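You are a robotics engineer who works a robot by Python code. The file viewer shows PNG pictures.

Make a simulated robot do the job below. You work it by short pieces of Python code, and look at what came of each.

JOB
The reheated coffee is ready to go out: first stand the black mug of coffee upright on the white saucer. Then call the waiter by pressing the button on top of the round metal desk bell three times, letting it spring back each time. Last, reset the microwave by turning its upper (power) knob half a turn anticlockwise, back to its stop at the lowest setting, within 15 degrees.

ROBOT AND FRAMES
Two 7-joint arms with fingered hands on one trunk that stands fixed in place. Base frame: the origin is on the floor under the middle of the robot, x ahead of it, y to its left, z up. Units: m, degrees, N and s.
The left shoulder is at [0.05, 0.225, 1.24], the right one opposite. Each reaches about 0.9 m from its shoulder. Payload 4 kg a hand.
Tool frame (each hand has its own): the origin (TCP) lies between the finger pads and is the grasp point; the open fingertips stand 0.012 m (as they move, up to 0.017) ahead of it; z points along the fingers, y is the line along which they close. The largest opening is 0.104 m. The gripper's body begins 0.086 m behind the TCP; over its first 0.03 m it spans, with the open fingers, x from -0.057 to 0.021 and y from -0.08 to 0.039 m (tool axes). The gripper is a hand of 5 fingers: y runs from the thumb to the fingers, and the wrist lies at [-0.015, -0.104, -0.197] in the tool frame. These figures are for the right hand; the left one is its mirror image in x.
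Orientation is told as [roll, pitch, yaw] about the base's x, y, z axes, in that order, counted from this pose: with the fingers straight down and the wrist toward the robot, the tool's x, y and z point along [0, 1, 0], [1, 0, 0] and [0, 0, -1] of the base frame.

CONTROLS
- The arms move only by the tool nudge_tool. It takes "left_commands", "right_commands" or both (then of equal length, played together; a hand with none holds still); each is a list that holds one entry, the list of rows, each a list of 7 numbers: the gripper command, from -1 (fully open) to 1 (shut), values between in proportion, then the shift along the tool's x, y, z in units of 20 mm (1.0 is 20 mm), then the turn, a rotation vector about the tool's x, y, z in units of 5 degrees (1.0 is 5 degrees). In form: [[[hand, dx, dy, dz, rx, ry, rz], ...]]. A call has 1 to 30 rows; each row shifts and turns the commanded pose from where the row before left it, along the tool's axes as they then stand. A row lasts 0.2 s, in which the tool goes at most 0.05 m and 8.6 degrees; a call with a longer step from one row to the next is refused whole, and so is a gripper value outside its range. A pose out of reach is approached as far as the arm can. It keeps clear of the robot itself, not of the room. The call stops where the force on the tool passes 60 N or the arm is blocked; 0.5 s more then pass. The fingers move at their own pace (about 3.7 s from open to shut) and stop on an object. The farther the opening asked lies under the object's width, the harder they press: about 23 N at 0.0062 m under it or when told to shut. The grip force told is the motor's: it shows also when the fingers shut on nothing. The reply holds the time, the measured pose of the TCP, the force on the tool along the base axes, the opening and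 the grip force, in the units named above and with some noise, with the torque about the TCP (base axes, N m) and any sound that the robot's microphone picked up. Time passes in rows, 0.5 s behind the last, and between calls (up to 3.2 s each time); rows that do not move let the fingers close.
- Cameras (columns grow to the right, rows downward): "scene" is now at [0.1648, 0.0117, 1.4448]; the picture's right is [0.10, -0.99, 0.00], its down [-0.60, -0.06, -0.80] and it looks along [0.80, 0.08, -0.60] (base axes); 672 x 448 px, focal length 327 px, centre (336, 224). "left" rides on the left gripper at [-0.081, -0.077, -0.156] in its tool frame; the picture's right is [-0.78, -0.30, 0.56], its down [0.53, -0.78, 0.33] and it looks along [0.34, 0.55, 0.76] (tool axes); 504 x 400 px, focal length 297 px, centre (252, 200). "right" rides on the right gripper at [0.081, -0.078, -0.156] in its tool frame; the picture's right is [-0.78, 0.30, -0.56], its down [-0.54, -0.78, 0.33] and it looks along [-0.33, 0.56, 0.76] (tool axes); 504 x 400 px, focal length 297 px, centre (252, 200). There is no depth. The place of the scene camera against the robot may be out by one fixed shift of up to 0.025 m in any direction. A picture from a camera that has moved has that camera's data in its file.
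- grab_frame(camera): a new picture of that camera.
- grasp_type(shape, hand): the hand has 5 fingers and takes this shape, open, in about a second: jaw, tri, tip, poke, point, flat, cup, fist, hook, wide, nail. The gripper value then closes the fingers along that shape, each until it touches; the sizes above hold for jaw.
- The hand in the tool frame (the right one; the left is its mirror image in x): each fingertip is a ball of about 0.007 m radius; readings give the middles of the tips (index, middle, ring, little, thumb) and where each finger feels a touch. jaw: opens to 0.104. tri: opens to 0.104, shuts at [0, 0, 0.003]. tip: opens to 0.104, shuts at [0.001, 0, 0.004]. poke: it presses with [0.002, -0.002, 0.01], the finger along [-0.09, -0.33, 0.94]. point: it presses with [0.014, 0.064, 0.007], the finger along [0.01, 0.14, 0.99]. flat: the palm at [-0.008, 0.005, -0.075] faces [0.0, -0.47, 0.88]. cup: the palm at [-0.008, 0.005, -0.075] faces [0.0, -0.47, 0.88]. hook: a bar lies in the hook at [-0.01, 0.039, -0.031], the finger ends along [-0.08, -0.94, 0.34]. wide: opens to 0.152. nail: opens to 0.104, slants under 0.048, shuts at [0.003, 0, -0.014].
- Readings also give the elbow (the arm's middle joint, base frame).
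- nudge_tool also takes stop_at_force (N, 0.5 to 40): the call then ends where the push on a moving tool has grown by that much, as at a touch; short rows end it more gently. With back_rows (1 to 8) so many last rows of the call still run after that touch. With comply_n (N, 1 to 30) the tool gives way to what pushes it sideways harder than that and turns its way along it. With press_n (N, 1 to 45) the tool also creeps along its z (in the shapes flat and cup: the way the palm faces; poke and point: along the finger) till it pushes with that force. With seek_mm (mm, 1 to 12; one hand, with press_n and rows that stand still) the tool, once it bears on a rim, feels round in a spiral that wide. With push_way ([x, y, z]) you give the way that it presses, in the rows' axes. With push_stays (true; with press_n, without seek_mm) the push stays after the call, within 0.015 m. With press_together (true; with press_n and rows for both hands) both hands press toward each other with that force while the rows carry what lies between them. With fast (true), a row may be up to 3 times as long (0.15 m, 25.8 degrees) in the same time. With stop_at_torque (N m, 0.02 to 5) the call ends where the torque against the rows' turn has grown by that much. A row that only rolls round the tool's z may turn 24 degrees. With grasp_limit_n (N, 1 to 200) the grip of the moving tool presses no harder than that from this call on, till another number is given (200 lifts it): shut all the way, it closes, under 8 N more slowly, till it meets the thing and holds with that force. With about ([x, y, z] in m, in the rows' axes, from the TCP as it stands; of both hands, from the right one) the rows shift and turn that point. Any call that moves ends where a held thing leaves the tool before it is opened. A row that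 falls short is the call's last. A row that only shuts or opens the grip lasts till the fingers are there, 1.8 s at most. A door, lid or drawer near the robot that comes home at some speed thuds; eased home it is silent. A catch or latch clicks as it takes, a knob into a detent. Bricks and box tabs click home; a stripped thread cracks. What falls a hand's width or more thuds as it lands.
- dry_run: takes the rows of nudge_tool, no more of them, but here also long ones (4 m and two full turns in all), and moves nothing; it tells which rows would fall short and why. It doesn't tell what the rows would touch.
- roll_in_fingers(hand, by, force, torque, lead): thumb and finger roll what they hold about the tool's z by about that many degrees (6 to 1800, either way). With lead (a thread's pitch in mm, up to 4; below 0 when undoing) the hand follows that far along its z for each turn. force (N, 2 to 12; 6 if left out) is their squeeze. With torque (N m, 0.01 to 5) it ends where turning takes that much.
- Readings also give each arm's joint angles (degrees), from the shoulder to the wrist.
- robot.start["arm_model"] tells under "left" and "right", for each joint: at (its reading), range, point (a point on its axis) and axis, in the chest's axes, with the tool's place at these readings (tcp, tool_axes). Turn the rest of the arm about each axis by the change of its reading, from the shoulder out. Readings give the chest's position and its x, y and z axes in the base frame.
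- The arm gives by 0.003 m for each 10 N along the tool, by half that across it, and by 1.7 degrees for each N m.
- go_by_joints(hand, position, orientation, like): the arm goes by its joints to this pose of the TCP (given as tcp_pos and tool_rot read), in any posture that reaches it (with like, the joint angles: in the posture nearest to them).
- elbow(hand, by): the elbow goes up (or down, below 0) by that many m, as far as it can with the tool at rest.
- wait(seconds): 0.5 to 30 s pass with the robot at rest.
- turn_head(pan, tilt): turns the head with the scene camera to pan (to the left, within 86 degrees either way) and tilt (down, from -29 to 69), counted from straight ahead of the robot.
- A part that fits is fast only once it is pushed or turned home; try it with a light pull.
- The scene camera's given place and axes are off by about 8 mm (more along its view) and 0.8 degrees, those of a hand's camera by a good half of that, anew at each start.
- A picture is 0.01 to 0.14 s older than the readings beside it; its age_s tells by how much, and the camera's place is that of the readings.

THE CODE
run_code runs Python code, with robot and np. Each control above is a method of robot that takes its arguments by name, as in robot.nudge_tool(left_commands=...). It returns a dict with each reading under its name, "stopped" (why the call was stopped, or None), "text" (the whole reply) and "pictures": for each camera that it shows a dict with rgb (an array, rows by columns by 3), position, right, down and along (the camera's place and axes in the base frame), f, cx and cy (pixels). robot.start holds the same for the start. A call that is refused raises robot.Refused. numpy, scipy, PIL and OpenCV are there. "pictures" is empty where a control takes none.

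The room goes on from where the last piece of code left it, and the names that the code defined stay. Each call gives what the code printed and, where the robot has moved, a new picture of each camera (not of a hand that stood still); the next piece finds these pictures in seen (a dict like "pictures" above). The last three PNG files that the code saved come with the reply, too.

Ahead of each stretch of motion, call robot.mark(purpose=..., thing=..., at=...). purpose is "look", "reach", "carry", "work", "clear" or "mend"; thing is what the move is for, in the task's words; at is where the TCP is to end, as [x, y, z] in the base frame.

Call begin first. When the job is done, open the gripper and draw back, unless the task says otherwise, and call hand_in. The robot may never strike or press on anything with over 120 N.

Request:
begin()

```text
The code runs in /workdir/runs/start0.
time: 0.0
left_tcp_pos: [0.55, 0.2267, 1.2296]
left_tool_rot: [-0.1, 0.0, 0.0]
left_wrist_force: [-0.2, -0.8, -0.1]
left_wrist_torque: [0.02, -0.03, 0.0]
left_opening: 0.1036
left_gripper_force: 0.1
left_shape: jaw
left_fingertips: [[-0.0054, 0.0577, 0.0026], [0.0111, 0.0585, 0.0038], [0.0282, 0.06, 0.0008], [0.0425, 0.0568, -0.0198], [-0.0002, -0.0595, 0.0025]]
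left_joint angles: [88.4, 48.0, -54.7, 106.9, 67.4, -101.1, 48.9]
left_elbow: [0.2959, 0.4743, 1.2455]
right_tcp_pos: [0.5907, -0.2397, 1.3226]
right_tool_rot: [0.1, 0.0, -0.2]
right_wrist_force: [-0.6, -0.4, -0.7]
right_wrist_torque: [-0.01, 0.01, 0.01]
right_opening: 0.1038
right_gripper_force: 0.1
right_shape: jaw
right_fingertips: [[0.0063, 0.0578, 0.0033], [-0.0109, 0.0588, 0.004], [-0.0283, 0.0588, -0.0001], [-0.0428, 0.057, -0.0188], [0.0, -0.0591, 0.002]]
right_joint angles: [105.3, 42.5, -63.6, 87.3, -106.6, 100.2, -140.3]
right_elbow: [0.3069, -0.4452, 1.3212]
chest position: [0.0009, -0.0006, 1.2402]
chest axes: [[1.0, 0.0, 0.0], [0.0, 1.0, 0.0], [0.0, 0.0, 1.0]]
head pan, tilt: [5.8, 36.8]
at 0 s; pictures: scene, right, left
```

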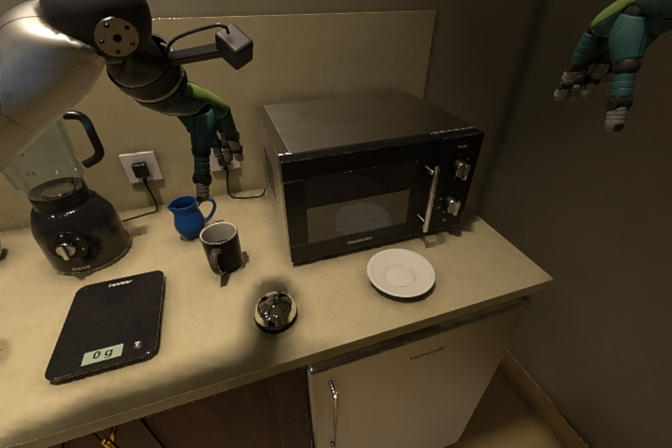

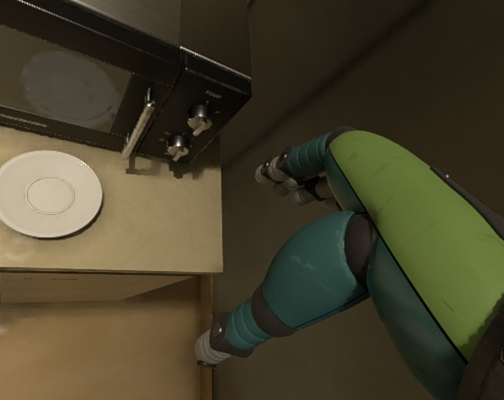

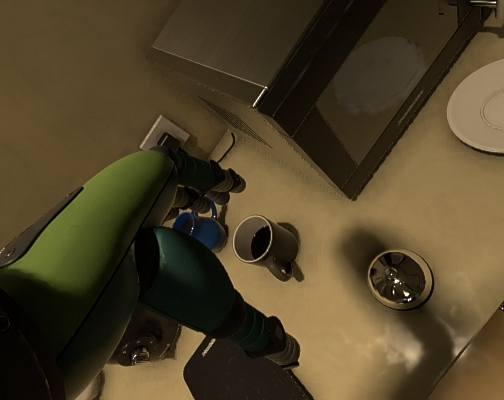

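```python
import numpy as np, cv2
from PIL import Image
S=robot.start
print(S.keys())
for k,p in S['pictures'].items():
    print(k,{a:(np.round(b,4) if a!='rgb' else b.shape) for a,b in p.items()})
print(S['arm_model'])
P0=S['pictures']
def crop(p,box,s,name,gain=1.0):
    im=p['rgb'][box[1]:box[3],box[0]:box[2]].astype(np.float32)
    im=np.clip(255*(im/255)**(1/gain),0,255).astype(np.uint8)
    im=cv2.resize(im,None,fx=s,fy=s,interpolation=cv2.INTER_CUBIC)
    Image.fromarray(im).save(name)
crop(P0['scene'],(150,170,330,350),6,'a.png',1.5)
crop(P0['scene'],(340,120,520,320),5,'b.png',1.5)
crop(P0['right'],(110,70,250,190),8,'c.png',1.6)
```

```text
dict_keys(['stopped', 'text', 'time', 'left_tcp_pos', 'left_tool_rot', 'left_wrist_force', 'left_wrist_torque', 'left_opening', 'left_gripper_force', 'left_shape', 'left_fingertips', 'left_joint angles', 'left_elbow', 'right_tcp_pos', 'right_tool_rot', 'right_wrist_force', 'right_wrist_torque', 'right_opening', 'right_gripper_force', 'right_shape', 'right_fingertips', 'right_joint angles', 'right_elbow', 'chest position', 'chest axes', 'head pan, tilt', 'pictures', 'arm_model'])
scene {'position': array([0.1648, 0.0117, 1.4448]), 'right': array([ 0.1011, -0.9949,  0.    ]), 'down': array([-0.5962, -0.0606, -0.8006]), 'along': array([ 0.7965,  0.0809, -0.5992]), 'f': np.float64(327.4), 'cx': np.float64(336.0), 'cy': np.float64(224.0), 'age_s': np.float64(0.03), 'rgb': (448, 672, 3)}
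right {'position': array([ 0.5141, -0.1584,  1.4794]), 'right': array([ 0.2961, -0.7773,  0.5552]), 'down': array([-0.7766, -0.5343, -0.3338]), 'along': array([ 0.5561, -0.3323, -0.7618]), 'f': np.float64(296.7), 'cx': np.float64(252.0), 'cy': np.float64(200.0), 'age_s': np.float64(0.052), 'rgb': (400, 504, 3)}
left {'position': array([0.472 , 0.1446, 1.3859]), 'right': array([-0.2949, -0.777 , -0.5561]), 'down': array([-0.7779,  0.5332, -0.3325]), 'along': array([ 0.5549,  0.3345, -0.7617]), 'f': np.float64(296.7), 'cx': np.float64(252.0), 'cy': np.float64(200.0), 'age_s': np.float64(0.029), 'rgb': (400, 504, 3)}
{'left': {'at': [88.42, 47.96, -54.71, 106.85, 67.37, -101.06, 48.88], 'range': [[-66.0, 170.0], [-23.0, 147.0], [-147.0, 147.0], [2.0, 144.0], [-164.0, 164.0], [-115.0, 115.0], [-172.0, 172.0]], 'point': [[0.05, 0.155, 0.0], [0.05, 0.225, 0.0], [0.1203, 0.303, -0.0019], [0.2967, 0.474, 0.0047], [0.3555, 0.407, 0.0649], [0.4455, 0.2413, 0.1865], [0.4786, 0.2413, 0.1426]], 'axis': [[0.0, -1.0, 0.0], [0.0277, 0.0, 0.9996], [-0.6694, -0.7426, 0.0185], [0.4063, -0.3869, -0.8278], [-0.4011, 0.7385, -0.542], [-0.6014, -0.6586, -0.4522], [-0.6012, 0.0003, 0.7991]], 'slides': [False, False, False, False, False, False, False], 'tcp': [0.5498, 0.2262, -0.0108], 'tool_axes': [[-0.0009, 1.0, -0.001], [1.0, 0.0009, -0.0008], [-0.0008, -0.001, -1.0]]}, 'right': {'at': [105.33, 42.49, -63.56, 87.31, -106.56, 100.23, -140.28], 'range': [[-66.0, 170.0], [-23.0, 147.0], [-147.0, 147.0], [2.0, 144.0], [-164.0, 164.0], [-115.0, 115.0], [-172.0, 172.0]], 'point': [[0.05, -0.155, 0.0], [0.05, -0.225, 0.0], [0.1247, -0.2959, 0.0205], [0.3082, -0.4482, 0.08], [0.3746, -0.396, 0.1465], [0.4865, -0.2551, 0.2806], [0.5196, -0.2551, 0.2367]], 'axis': [[0.0, -1.0, 0.0], [0.2643, 0.0, -0.9644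], [0.7112, -0.6754, 0.1949], [-0.5268, -0.3284, 0.784], [0.4984, 0.6279, 0.5978], [-0.5099, 0.77, -0.3836], [0.6015, 0.0003, -0.7989]], 'slides': [False, False, False, False, False, False, False], 'tcp': [0.5909, -0.24, 0.0834], 'tool_axes': [[0.0009, 1.0, 0.001], [1.0, -0.0009, -0.0004], [-0.0004, 0.001, -1.0]]}}
at 0 s; pictures: a.png, b.png, c.png
```

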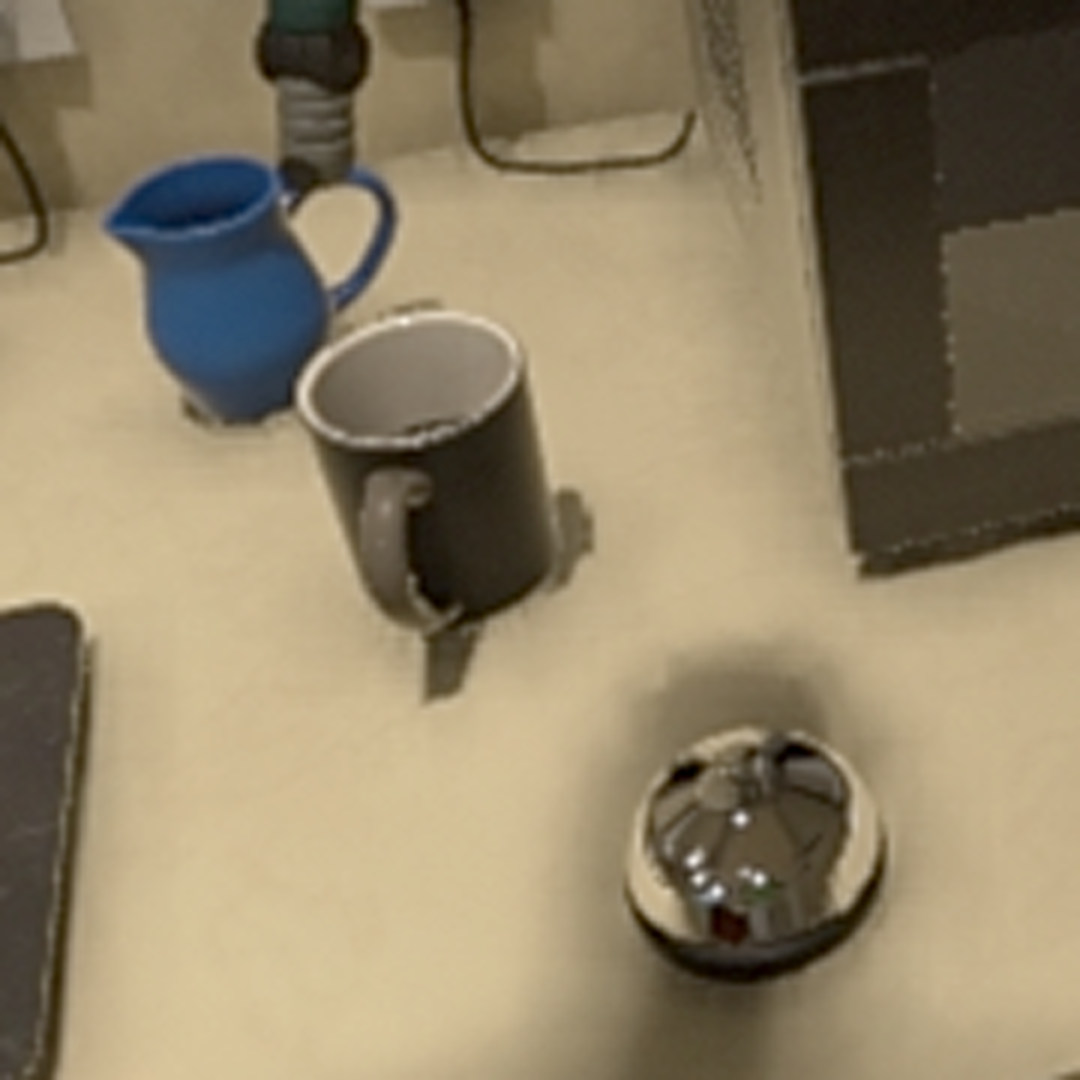

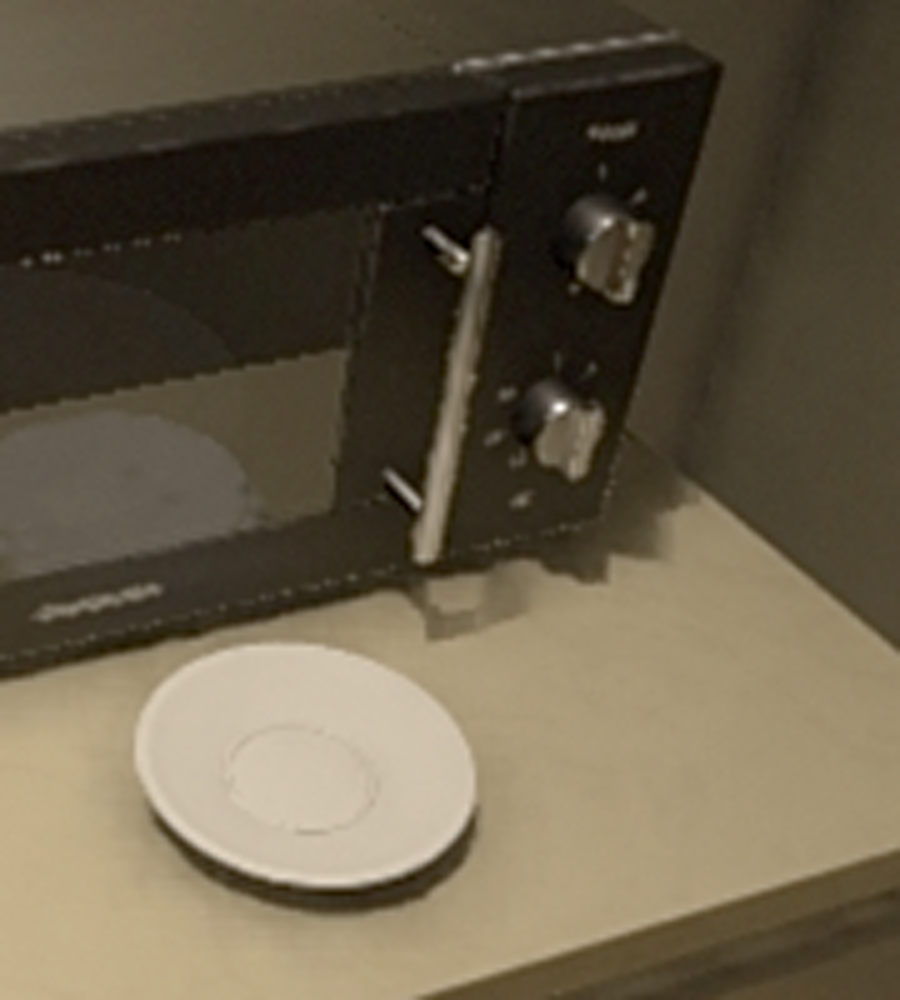

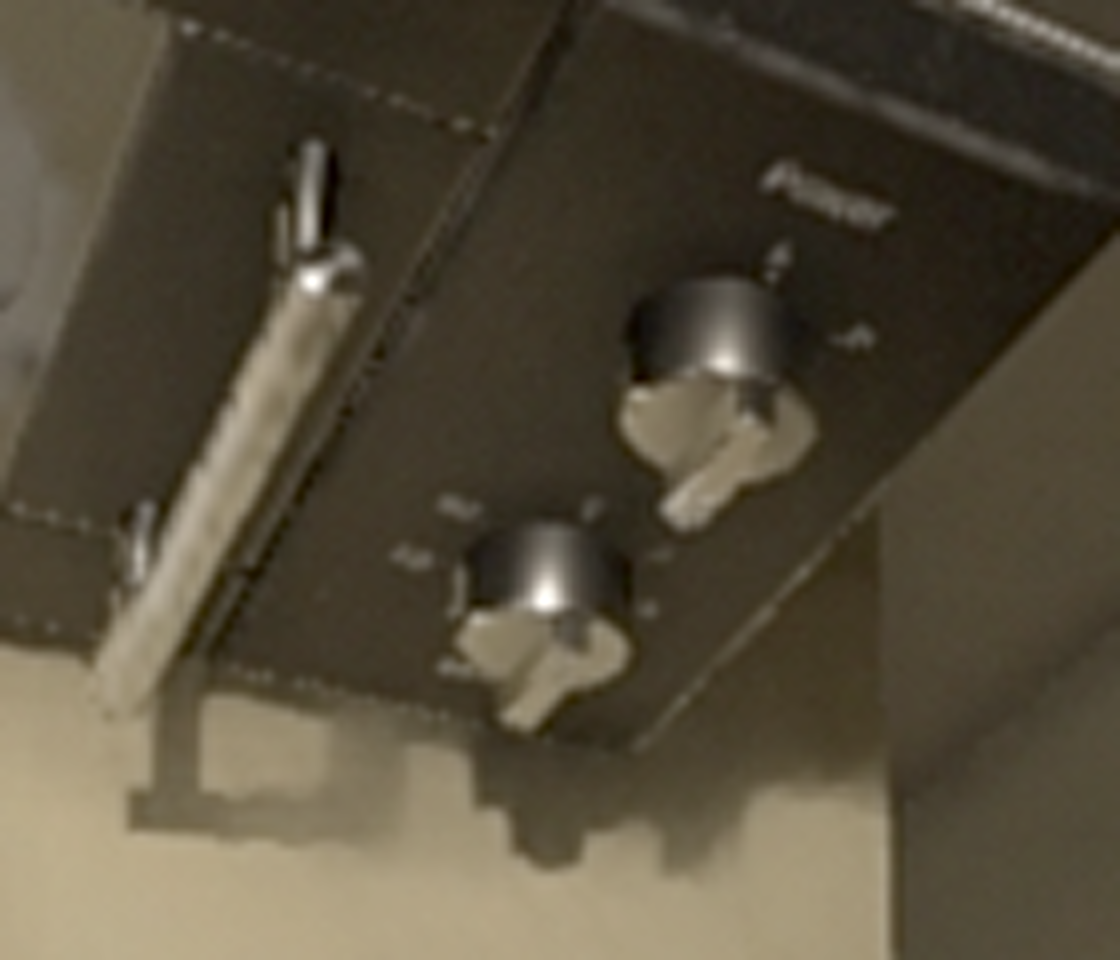

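```python
def avg(cam,n=6):
    ps=[robot.grab_frame(camera=cam)['pictures'][cam] for i in range(n)]
    p=dict(ps[-1]); p['rgb']=np.mean([q['rgb'].astype(float) for q in ps],0)
    for k in ['position','right','down','along']: p[k]=np.mean([q[k] for q in ps],0)
    return p
A0={c:avg(c) for c in ['scene','left','right']}
def crop(p,box,s,name,gain=1.0,grid=10,pts=None):
    im=p['rgb'][box[1]:box[3],box[0]:box[2]].astype(np.float32)
    im=np.clip(255*(im/255)**(1/gain),0,255).astype(np.uint8)
    im=np.ascontiguousarray(cv2.resize(im,None,fx=s,fy=s,interpolation=cv2.INTER_CUBIC))
    if grid:
        for u in range(-(-box[0]//grid)*grid,box[2],grid):
            x=int((u-box[0]+.5)*s); cv2.line(im,(x,0),(x,8),(0,255,255),1); cv2.putText(im,str(u),(x-12,20),0,0.35,(0,255,255),1)
        for v in range(-(-box[1]//grid)*grid,box[3],grid):
            y=int((v-box[1]+.5)*s); cv2.line(im,(0,y),(8,y),(0,255,255),1); cv2.putText(im,str(v),(10,y+4),0,0.35,(0,255,255),1)
    if pts is not None:
        for q in pts:
            u,v=proj(p,q); cv2.circle(im,(int((u-box[0]+.5)*s),int((v-box[1]+.5)*s)),2,(255,0,0),-1)
    Image.fromarray(im).save(name)
def ray(p,u,v):
    d=p['along']+p['right']*(u-p['cx'])/p['f']+p['down']*(v-p['cy'])/p['f']
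    return np.array(p['position']),d/np.linalg.norm(d)
def proj(p,X):
    d=np.array(X)-p['position']; z=d@p['along']
    return np.array([p['cx']+p['f']*(d@p['right'])/z,p['cy']+p['f']*(d@p['down'])/z])
def tri(obs):
    A=np.zeros((3,3));b=np.zeros(3);R=[]
    for p,u,v in obs:
        o,d=ray(p,u,v);M=np.eye(3)-np.outer(d,d);A+=M;b+=M@o;R.append((o,M))
    X=np.linalg.solve(A,b)
    return np.round(X,4),[round(float(np.linalg.norm(M@(X-o))),4) for o,M in R]
def onz(p,u,v,z):
    o,d=ray(p,u,v);return o+d*(z-o[2])/d[2]
crop(A0['left'],(215,195,445,325),5,'a.png',1.5)
crop(A0['left'],(400,0,504,170),6,'b.png',1.5)
crop(A0['right'],(0,40,260,290),4,'c.png',1.5)
```

```text
at 0 s; pictures: a.png, b.png, c.png
```

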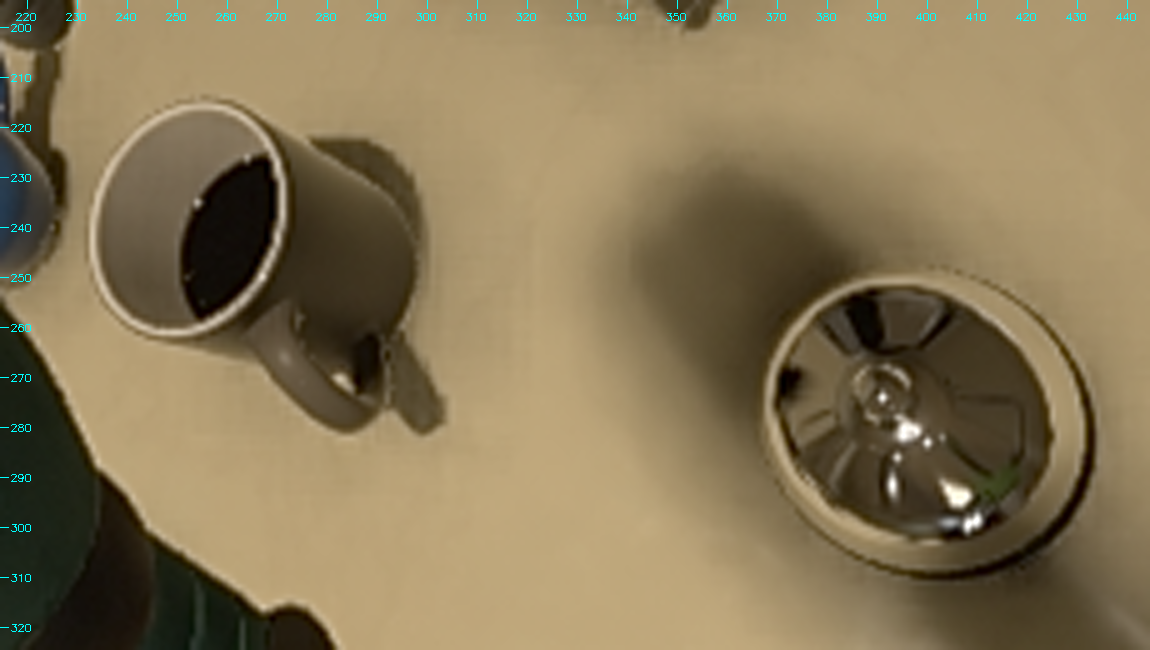

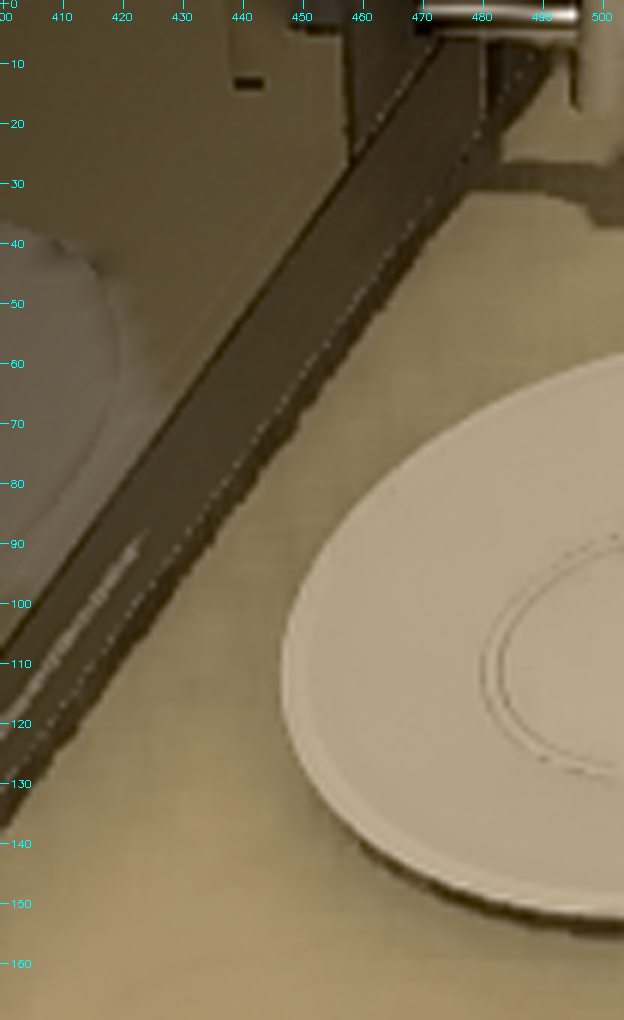

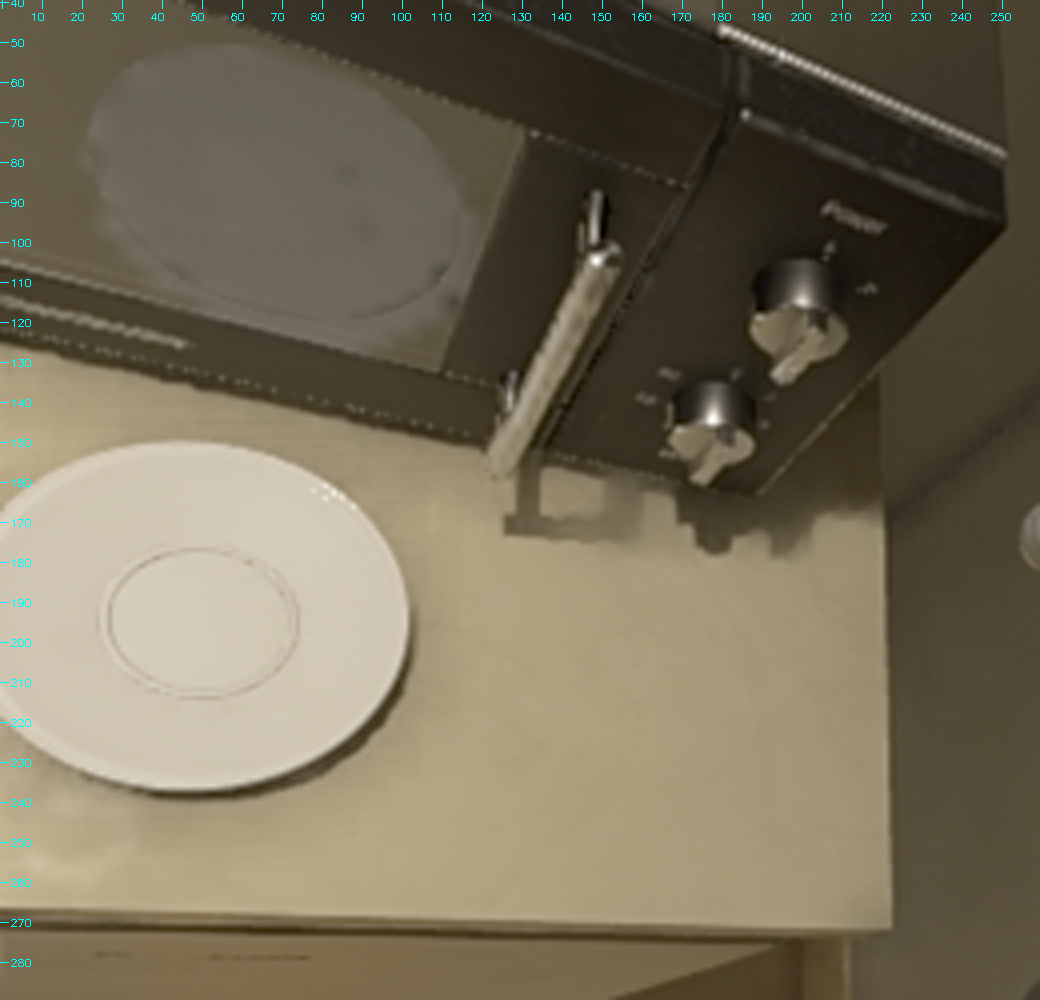

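```python
crop(A0['scene'],(180,200,320,345),7,'a.png',1.5)
crop(A0['scene'],(355,110,565,310),5,'b.png',1.6)
crop(A0['left'],(120,0,400,220),4,'c.png',1.6)
sc,L,Rr=A0['scene'],A0['left'],A0['right']
print('saucer',tri([(sc,400,275.2),(Rr,49.5,195)]))
print('corner',tri([(sc,552.5,279),(Rr,222.3,271)]))
print('mug rim',tri([(sc,218.2,233),(L,252.5,238.3)]))
print('bell button',tri([(sc,270,301),(L,391,273)]))
print('mw corner',tri([(sc,293,263),(L,354,199)]))
print('knob',tri([(sc,463,172),(Rr,199.5,124)]))
print('mw top right',tri([(sc,483.5,133),(Rr,250.5,95)]))
print('handle bottom',tri([(sc,424.7,232),(Rr,123.5,158.5),(L,500,17)]))
```

```text
saucer (array([ 0.6861, -0.0675,  0.9301]), [0.0104, 0.0104])
corner (array([ 0.7283, -0.4111,  0.9056]), [0.0087, 0.0087])
mug rim (array([0.6839, 0.3242, 1.0115]), [0.0068, 0.0068])
bell button (array([0.5617, 0.1818, 0.9518]), [0.003, 0.003])
mw corner (array([0.6965, 0.1707, 0.9232]), [0.0063, 0.0063])
knob (array([ 0.8466, -0.1948,  1.1045]), [0.0103, 0.0103])
mw top right (array([ 0.8905, -0.2308,  1.1789]), [0.0102, 0.0102])
handle bottom (array([ 0.7985, -0.1248,  0.9641]), [0.0121, 0.0099, 0.003])
at 0 s; pictures: a.png, b.png, c.png
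```

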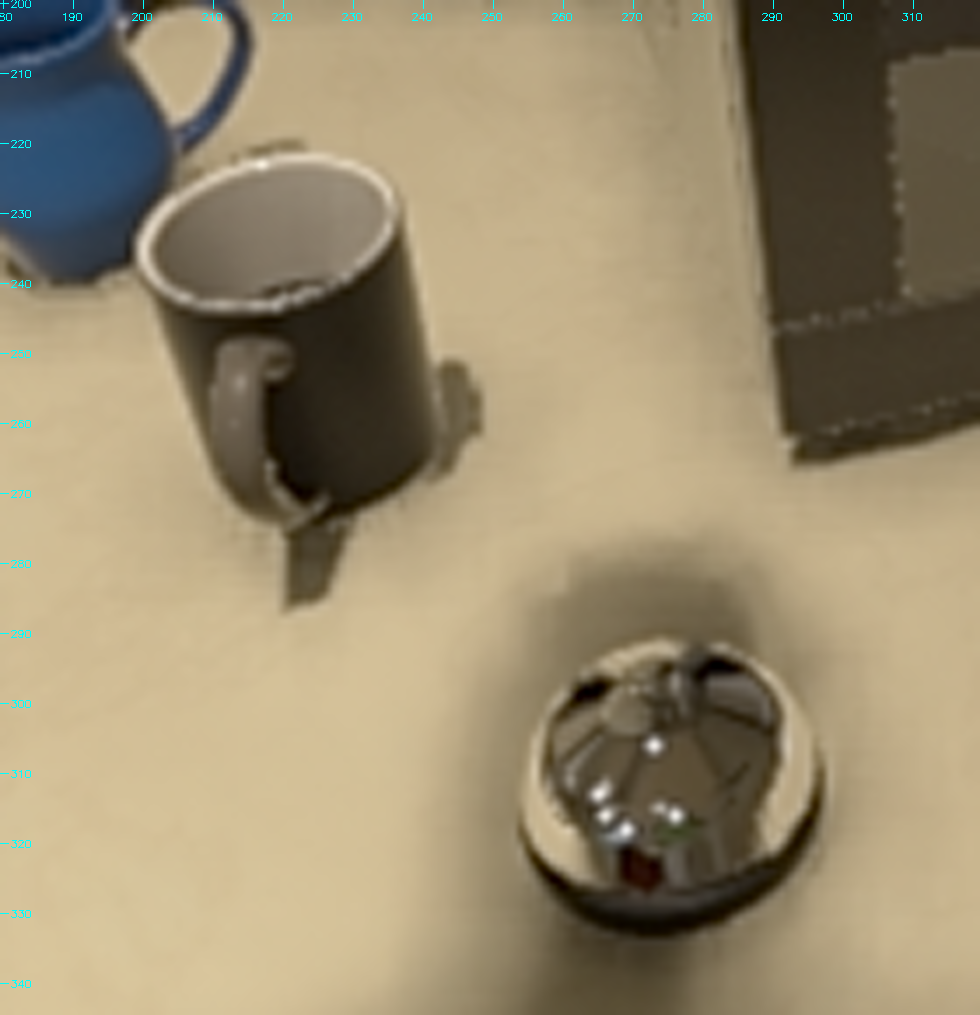

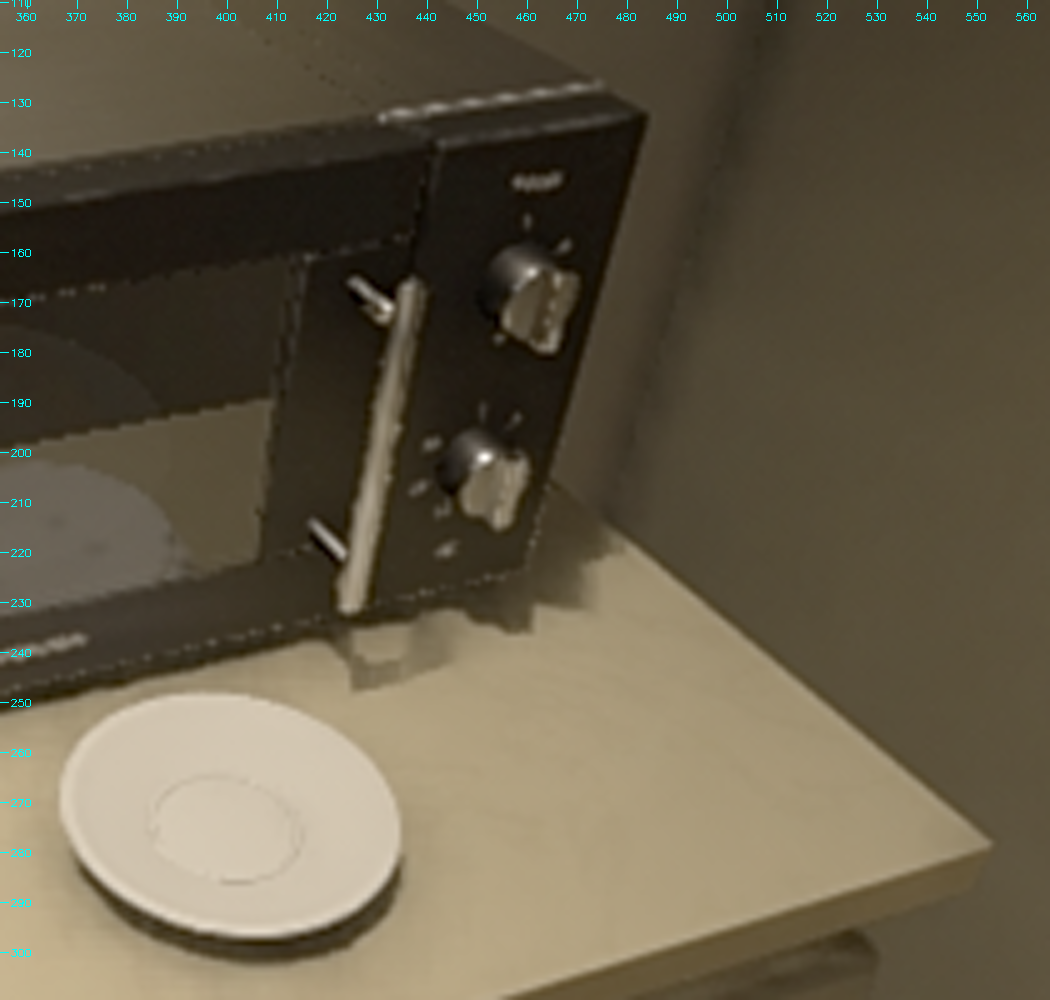

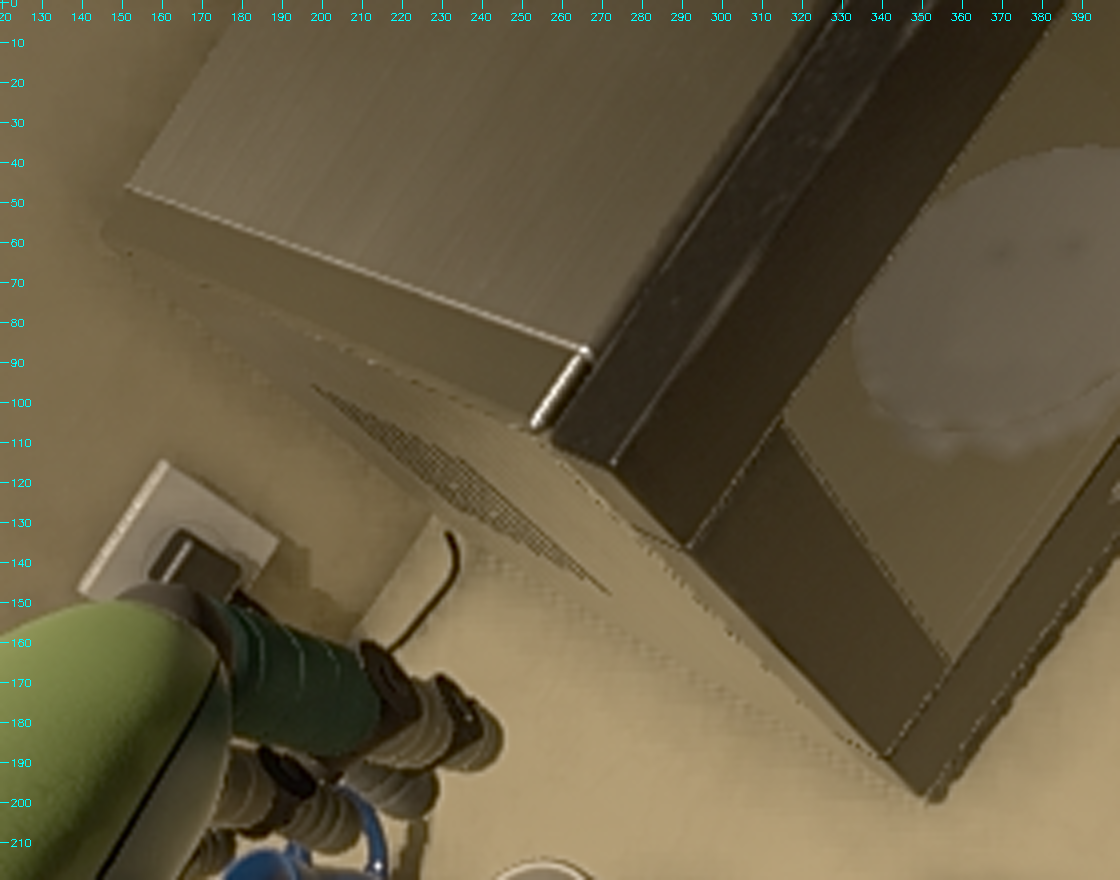

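```python
from scipy.spatial.transform import Rotation as Rot
R0=np.array([[0,1,0],[1,0,0],[0,0,-1.]]).T
def Rof(rpy): return Rot.from_euler('xyz',rpy,degrees=True).as_matrix()@R0
def rpyof(R): return Rot.from_matrix(R@R0.T).as_euler('xyz',degrees=True)
def tips(r,h): return np.array(r[h+'_tcp_pos'])+np.array(r[h+'_fingertips'])@Rof(r[h+'_tool_rot']).T
crop(sc,(170,95,330,225),7,'a.png',1.6,pts=tips(S,'left'))
crop(sc,(540,40,660,150),8,'b.png',1.8,pts=tips(S,'right'))
crop(L,(0,0,504,400),2,'c1.png',1.6,grid=50,pts=tips(S,'left'))
crop(Rr,(0,0,504,400),2,'c2.png',1.6,grid=50,pts=tips(S,'right'))
Image.fromarray(np.hstack([np.array(Image.open('c1.png')),np.array(Image.open('c2.png'))])).save('c.png')
Image.open('a.png').save('a.png');Image.open('b.png').save('b.png')
```

```text
at 0 s; pictures: c2.png, a.png, b.png
```

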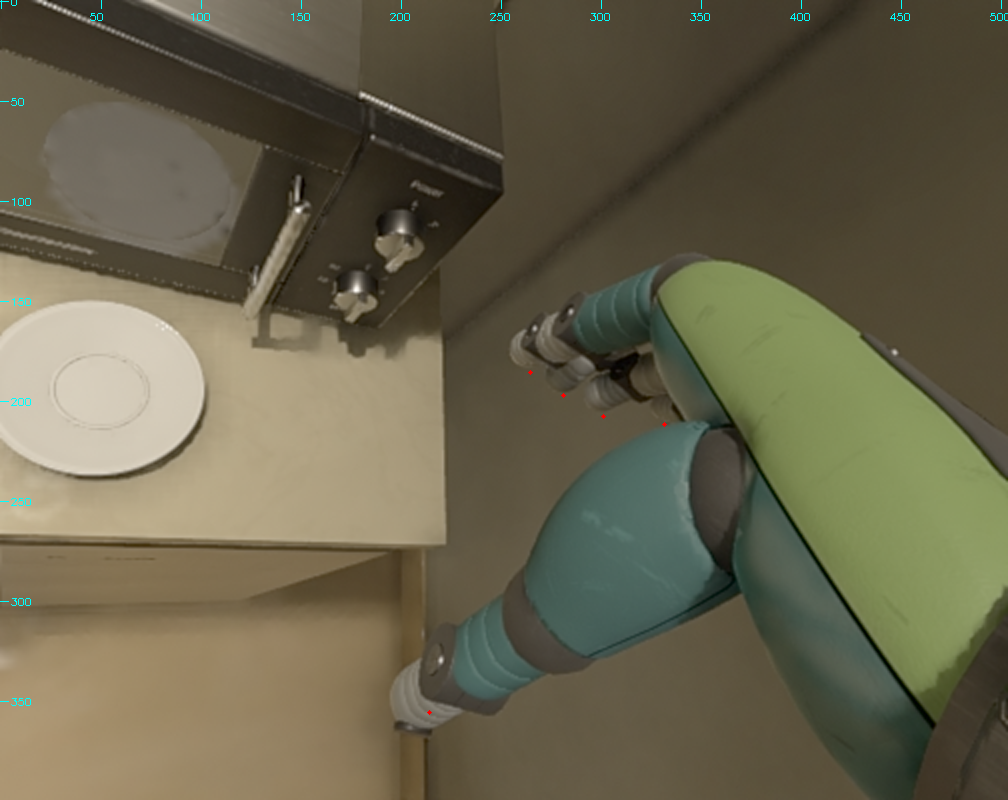

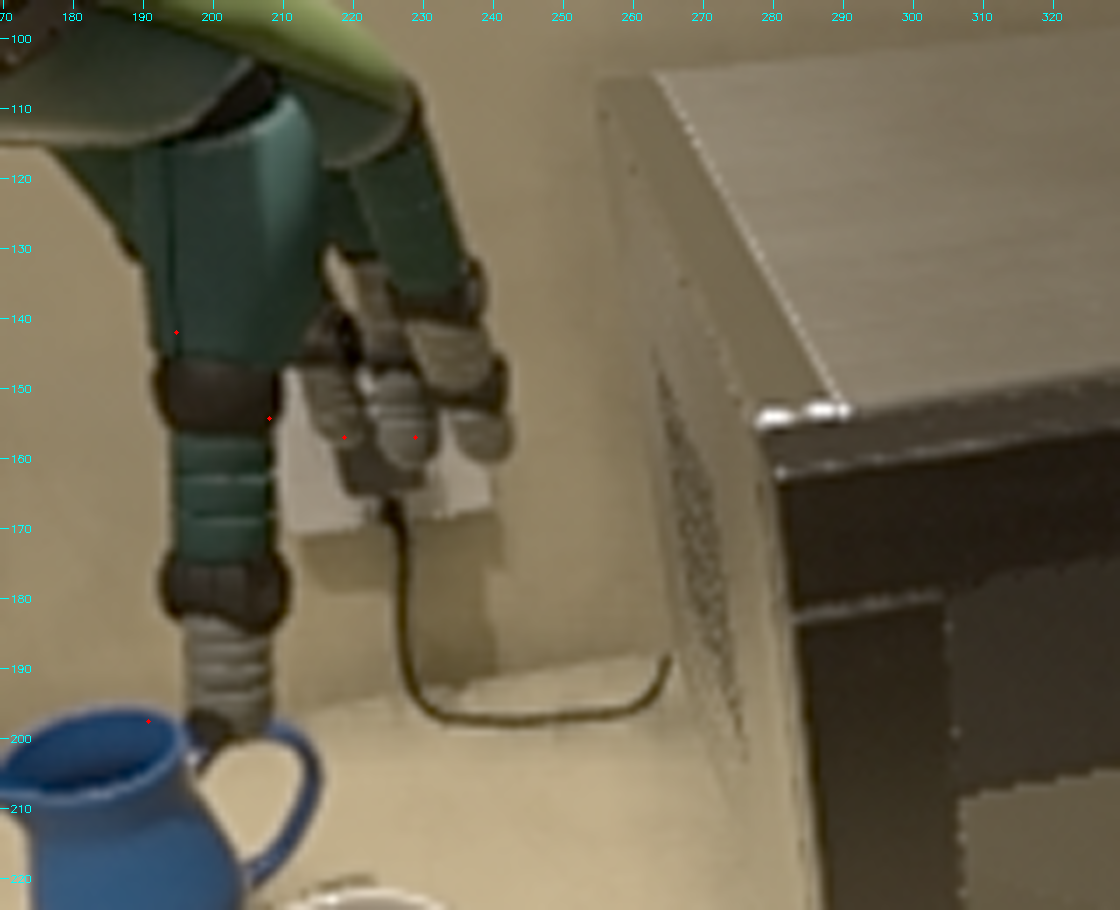

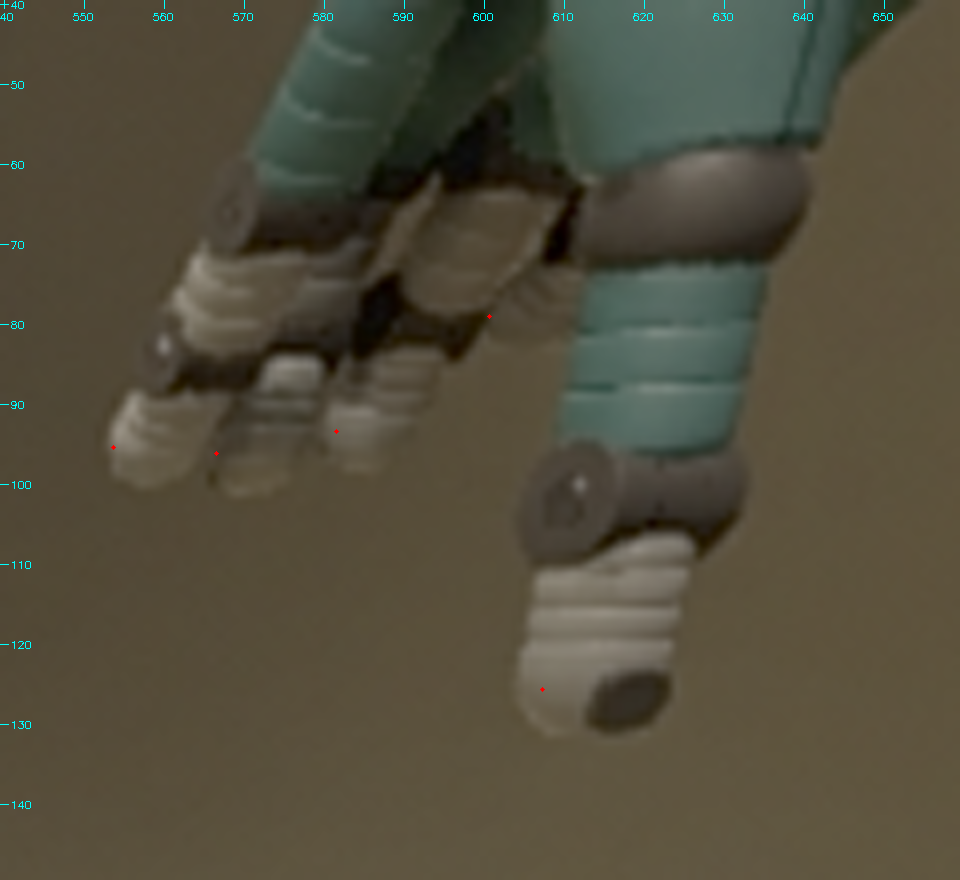

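```python
crop(L,(150,150,320,390),4,'a.png',1.8,pts=tips(S,'left'))
crop(Rr,(180,140,360,390),4,'b.png',1.8,pts=tips(S,'right'))
print([np.round(proj(L,q),1) for q in tips(S,'left')])
print([np.round(proj(Rr,q),1) for q in tips(S,'right')])
```

```text
[array([237. , 184.2]), array([221.4, 195.8]), array([202.4, 204.7]), array([170.4, 209.4]), array([288. , 353.5])]
[array([264.5, 185.6]), array([281.4, 197.3]), array([301.3, 207.6]), array([332. , 211.9]), array([214.4, 355.7])]
at 0 s; pictures: a.png, b.png
```

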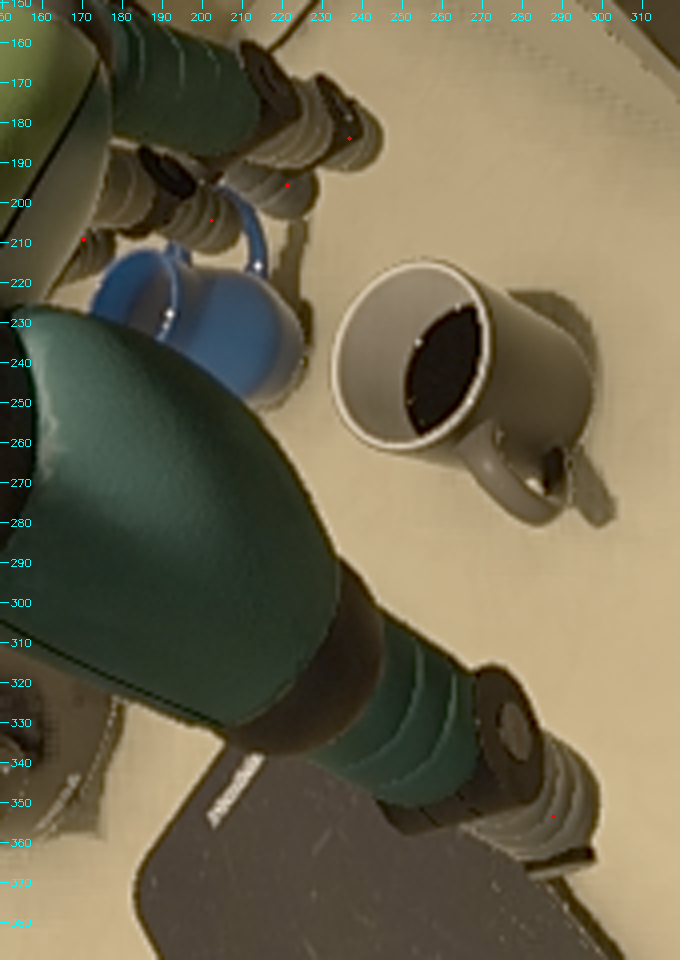

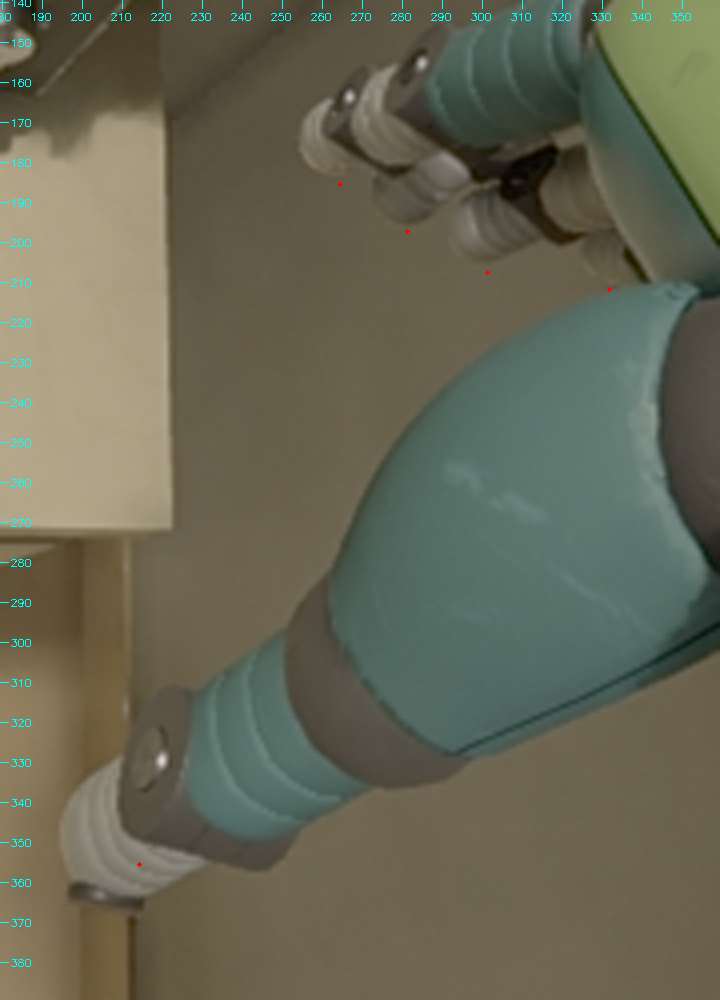

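```python
from scipy.optimize import least_squares
def corr(p,c):
    M=np.array([p['right'],p['down'],p['along']]).T
    q=dict(p); q['position']=p['position']+M@c[:3]
    M2=M@Rot.from_rotvec(c[3:]).as_matrix()
    q['right'],q['down'],q['along']=M2.T
    return q
nomR=np.array([[0.006,0.0585,0.003],[-0.011,0.059,0.004],[-0.028,0.0595,0],[-0.043,0.057,-0.019],[0,-0.0595,0.002]])
nomL=nomR*[-1,1,1]
TL=np.array([0.5499,0.2265,1.2294])+nomL@R0.T
TR=np.array([0.5908,-0.2399,1.323])+nomR@R0.T
views={'s':('scene',sc),'l':('left',L),'r':('right',Rr)}
known=[('s',TL[0],239,156.5),('s',TL[1],227.7,157.3),('s',TL[2],217.5,154.5),('s',TL[4],202.5,195.5),
('s',TR[0],558.3,95.5),('s',TR[1],571.3,96.5),('s',TR[2],585,93.7),('s',TR[4],613,123.5),
('l',TL[0],237.3,184),('l',TL[1],221.3,196),('l',TL[2],202,204.7),('l',TL[4],285.5,351),
('r',TR[0],262.5,175),('r',TR[1],280.5,187),('r',TR[2],301,196.5),('r',TR[4],208.5,349)]
feat={'saucer':[('s',400,275.3),('r',49.5,195)],
'corner':[('s',553,278.5),('r',222.3,271)],
'mug':[('s',218.2,232.7),('l',252.5,238.3)],
'doorBL':[('s',292,261.7),('l',351,199)],
'seamL':[('s',290.3,246.5),('l',341,188.5)],
'seamU':[('s',283,183),('l',292,136)],
'winLL':[('s',309,242.5),('l',357,165)],
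'winUL':[('s',304.5,179.5),('l',315,105)],
'winLR':[('s',406.5,221.5),('l',458,27),('r',110,132)],
'winUR':[('s',415.5,161),('r',131,72)],
'doorTL':[('s',281,162),('l',273,115.5)],
'panTL':[('s',442,138.5),('r',185.5,68)],
'panTR':[('s',484,132.7),('r',251,95)],
'panBR':[('s',459.5,223.3),('r',189,163)],
'hTop':[('s',437,166),('r',150.3,103)],
'Power':[('s',462.3,145.7),('r',213,93.5)],
'topBack':[('s',263.3,105),('l',151,46)],
'topFront':[('s',290.3,153),('l',266,87)],
'hBot':[('s',424.7,231),('r',124,157),('l',499,16)],
'knobface':[('s',461.5,170.5),('r',199.2,122.5)],
'knob2face':[('s',451.5,206.5),('r',177.5,150)],
'bell':[('s',269.6,301),('l',391,272.8)],
'mark_top':[('s',460,153.5),('r',207,102)],
'mark_r':[('s',467.5,158.7),('r',216.5,111.5)],
}
names=list(feat)
def unpack(x):
    C={k:x[6*i:6*i+6] for i,k in enumerate(['scene','left','right'])}
    X={n:x[18+3*i:21+3*i] for i,n in enumerate(names)}
    return C,X
def res(x):
    C,X=unpack(x); V={k:corr(p,C[c]) for k,(c,p) in views.items()}
    r=[]
    r+=list(C['scene'][:3]/0.014)+list(C['scene'][3:]/np.radians(.7))
    for c in ['left','right']: r+=list(C[c][:3]/0.004)+list(C[c][3:]/np.radians(.45))
    for k,Q,u,v in known: r+=list((proj(V[k],Q)-[u,v])/1.3)
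    for n in names:
        for k,u,v in feat[n]: r+=list((proj(V[k],X[n])-[u,v])/0.7)
    r+=list((X['panTR']-X['panBR'])[:2]/0.002)+list((X['doorTL']-X['doorBL'])[:2]/0.002)
    r+=[(X['panTR']-X['doorTL'])[2]/0.002,(X['topBack']-X['topFront'])[2]/0.002,(X['winLL']-X['winLR'])[2]/0.002,(X['winUL']-X['winUR'])[2]/0.002]
    return np.array(r)
x0=np.concatenate([np.zeros(18)]+[tri([(views[k][1],u,v) for k,u,v in feat[n]])[0] for n in names])
sol=least_squares(res,x0,loss='soft_l1',x_scale=0.01)
C,X=unpack(sol.x)
for c in C: print(c,np.round(C[c][:3],4),np.round(np.degrees(C[c][3:]),2))
V={k:corr(p,C[c]) for k,(c,p) in views.items()}
for n in names: print(n,np.round(X[n],4),[np.round(proj(V[k],X[n])-[u,v],1) for k,u,v in feat[n]])
print([np.round(proj(V[k],Q)-[u,v],1) for k,Q,u,v in known])
```

```text
scene [-0.0086  0.0065 -0.0071] [ 0.49 -0.29 -0.1 ]
left [ 0.0021  0.0009 -0.0035] [ 0.31 -0.32  0.33]
right [0.0023 0.0054 0.0058] [-0.45 -0.03 -0.26]
saucer [ 0.6889 -0.0665  0.9174] [array([-0.1, -0.1]), array([0.1, 0.1])]
corner [ 0.7235 -0.4092  0.9084] [array([-0.2, -0. ]), array([0.2, 0.2])]
mug [0.6878 0.3349 1.0061] [array([0.2, 0. ]), array([-0.1,  0.1])]
doorBL [0.6953 0.1797 0.9278] [array([-0. ,  0.2]), array([-0.2, -0.2])]
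seamL [0.6964 0.1801 0.9731] [array([-0.1,  0. ]), array([ 0., -0.])]
seamU [0.6995 0.1812 1.1318] [array([ 0.1, -0.1]), array([-0. ,  0.1])]
winLL [0.717  0.1418 0.9712] [array([-0.1, -0. ]), array([ 0.1, -0. ])]
winUL [0.7137 0.142  1.1342] [array([-0.2, -0.2]), array([ 0.1, -0. ])]
winLR [ 0.8209 -0.0825  0.9713] [array([-0.3,  0.2]), array([-0.1, -0.3]), array([-0. ,  0.3])]
winUR [ 0.8185 -0.0811  1.1347] [array([-0.3, -0. ]), array([0.1, 0.2])]
doorTL [0.6959 0.1803 1.1774] [array([-0.3,  0.2]), array([ 0.2, -0.1])]
panTL [ 0.8463 -0.1345  1.176 ] [array([0.2, 0.1]), array([-0. , -0.1])]
panTR [ 0.891  -0.2315  1.1765] [array([-0.2, -0.2]), array([0.3, 0.2])]
panBR [ 0.8913 -0.2326  0.9278] [array([-0.1, -0.4]), array([-0.4,  0.2])]
hTop [ 0.7924 -0.1234  1.1375] [array([0.1, 0.1]), array([-0. , -0.1])]
Power [ 0.8631 -0.1838  1.1555] [array([-0.2, -0.2]), array([0.1, 0.2])]
topBack [1.0383 0.3131 1.1769] [array([0. , 0.1]), array([-0., -0.])]
topFront [0.7383 0.1723 1.1769] [array([-0.3,  0.1]), array([ 0.1, -0.1])]
hBot [ 0.7989 -0.1248  0.9631] [array([-0.5, -0.1]), array([ 0.2, -0. ]), array([0.2, 0.1])]
knobface [ 0.8494 -0.1926  1.1014] [array([0.4, 0.2]), array([-0.1, -0.3])]
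knob2face [ 0.8515 -0.1926  1.0022] [array([1. , 0.4]), array([-0.2, -0.7])]
bell [0.5605 0.1853 0.9498] [array([ 3.7, -0.1]), array([-0.3,  0.5])]
mark_top [ 0.8605 -0.1837  1.1373] [array([0.4, 0.3]), array([-0.1, -0.3])]
mark_r [ 0.8736 -0.2055  1.1205] [array([-0.1, -0.1]), array([0. , 0.1])]
[array([-0.3,  0.3]), array([ 0.7, -0.5]), array([-0. , -0.7]), array([-0.6, -0.1]), array([ 0.3, -0.3]), array([-0.1, -0.3]), array([ 0.5, -0.3]), array([-0.1,  0.9]), array([-0.2, -0. ]), array([0. , 0.1]), array([0.2, 0.8]), array([ 0.3, -0.3]), array([ 0.7, -0.5]), array([-0.6,  0.3]), array([-1. ,  0.7]), array([ 0.5, -0.1])]
at 0 s; pictures: none, as the robot has not moved
```

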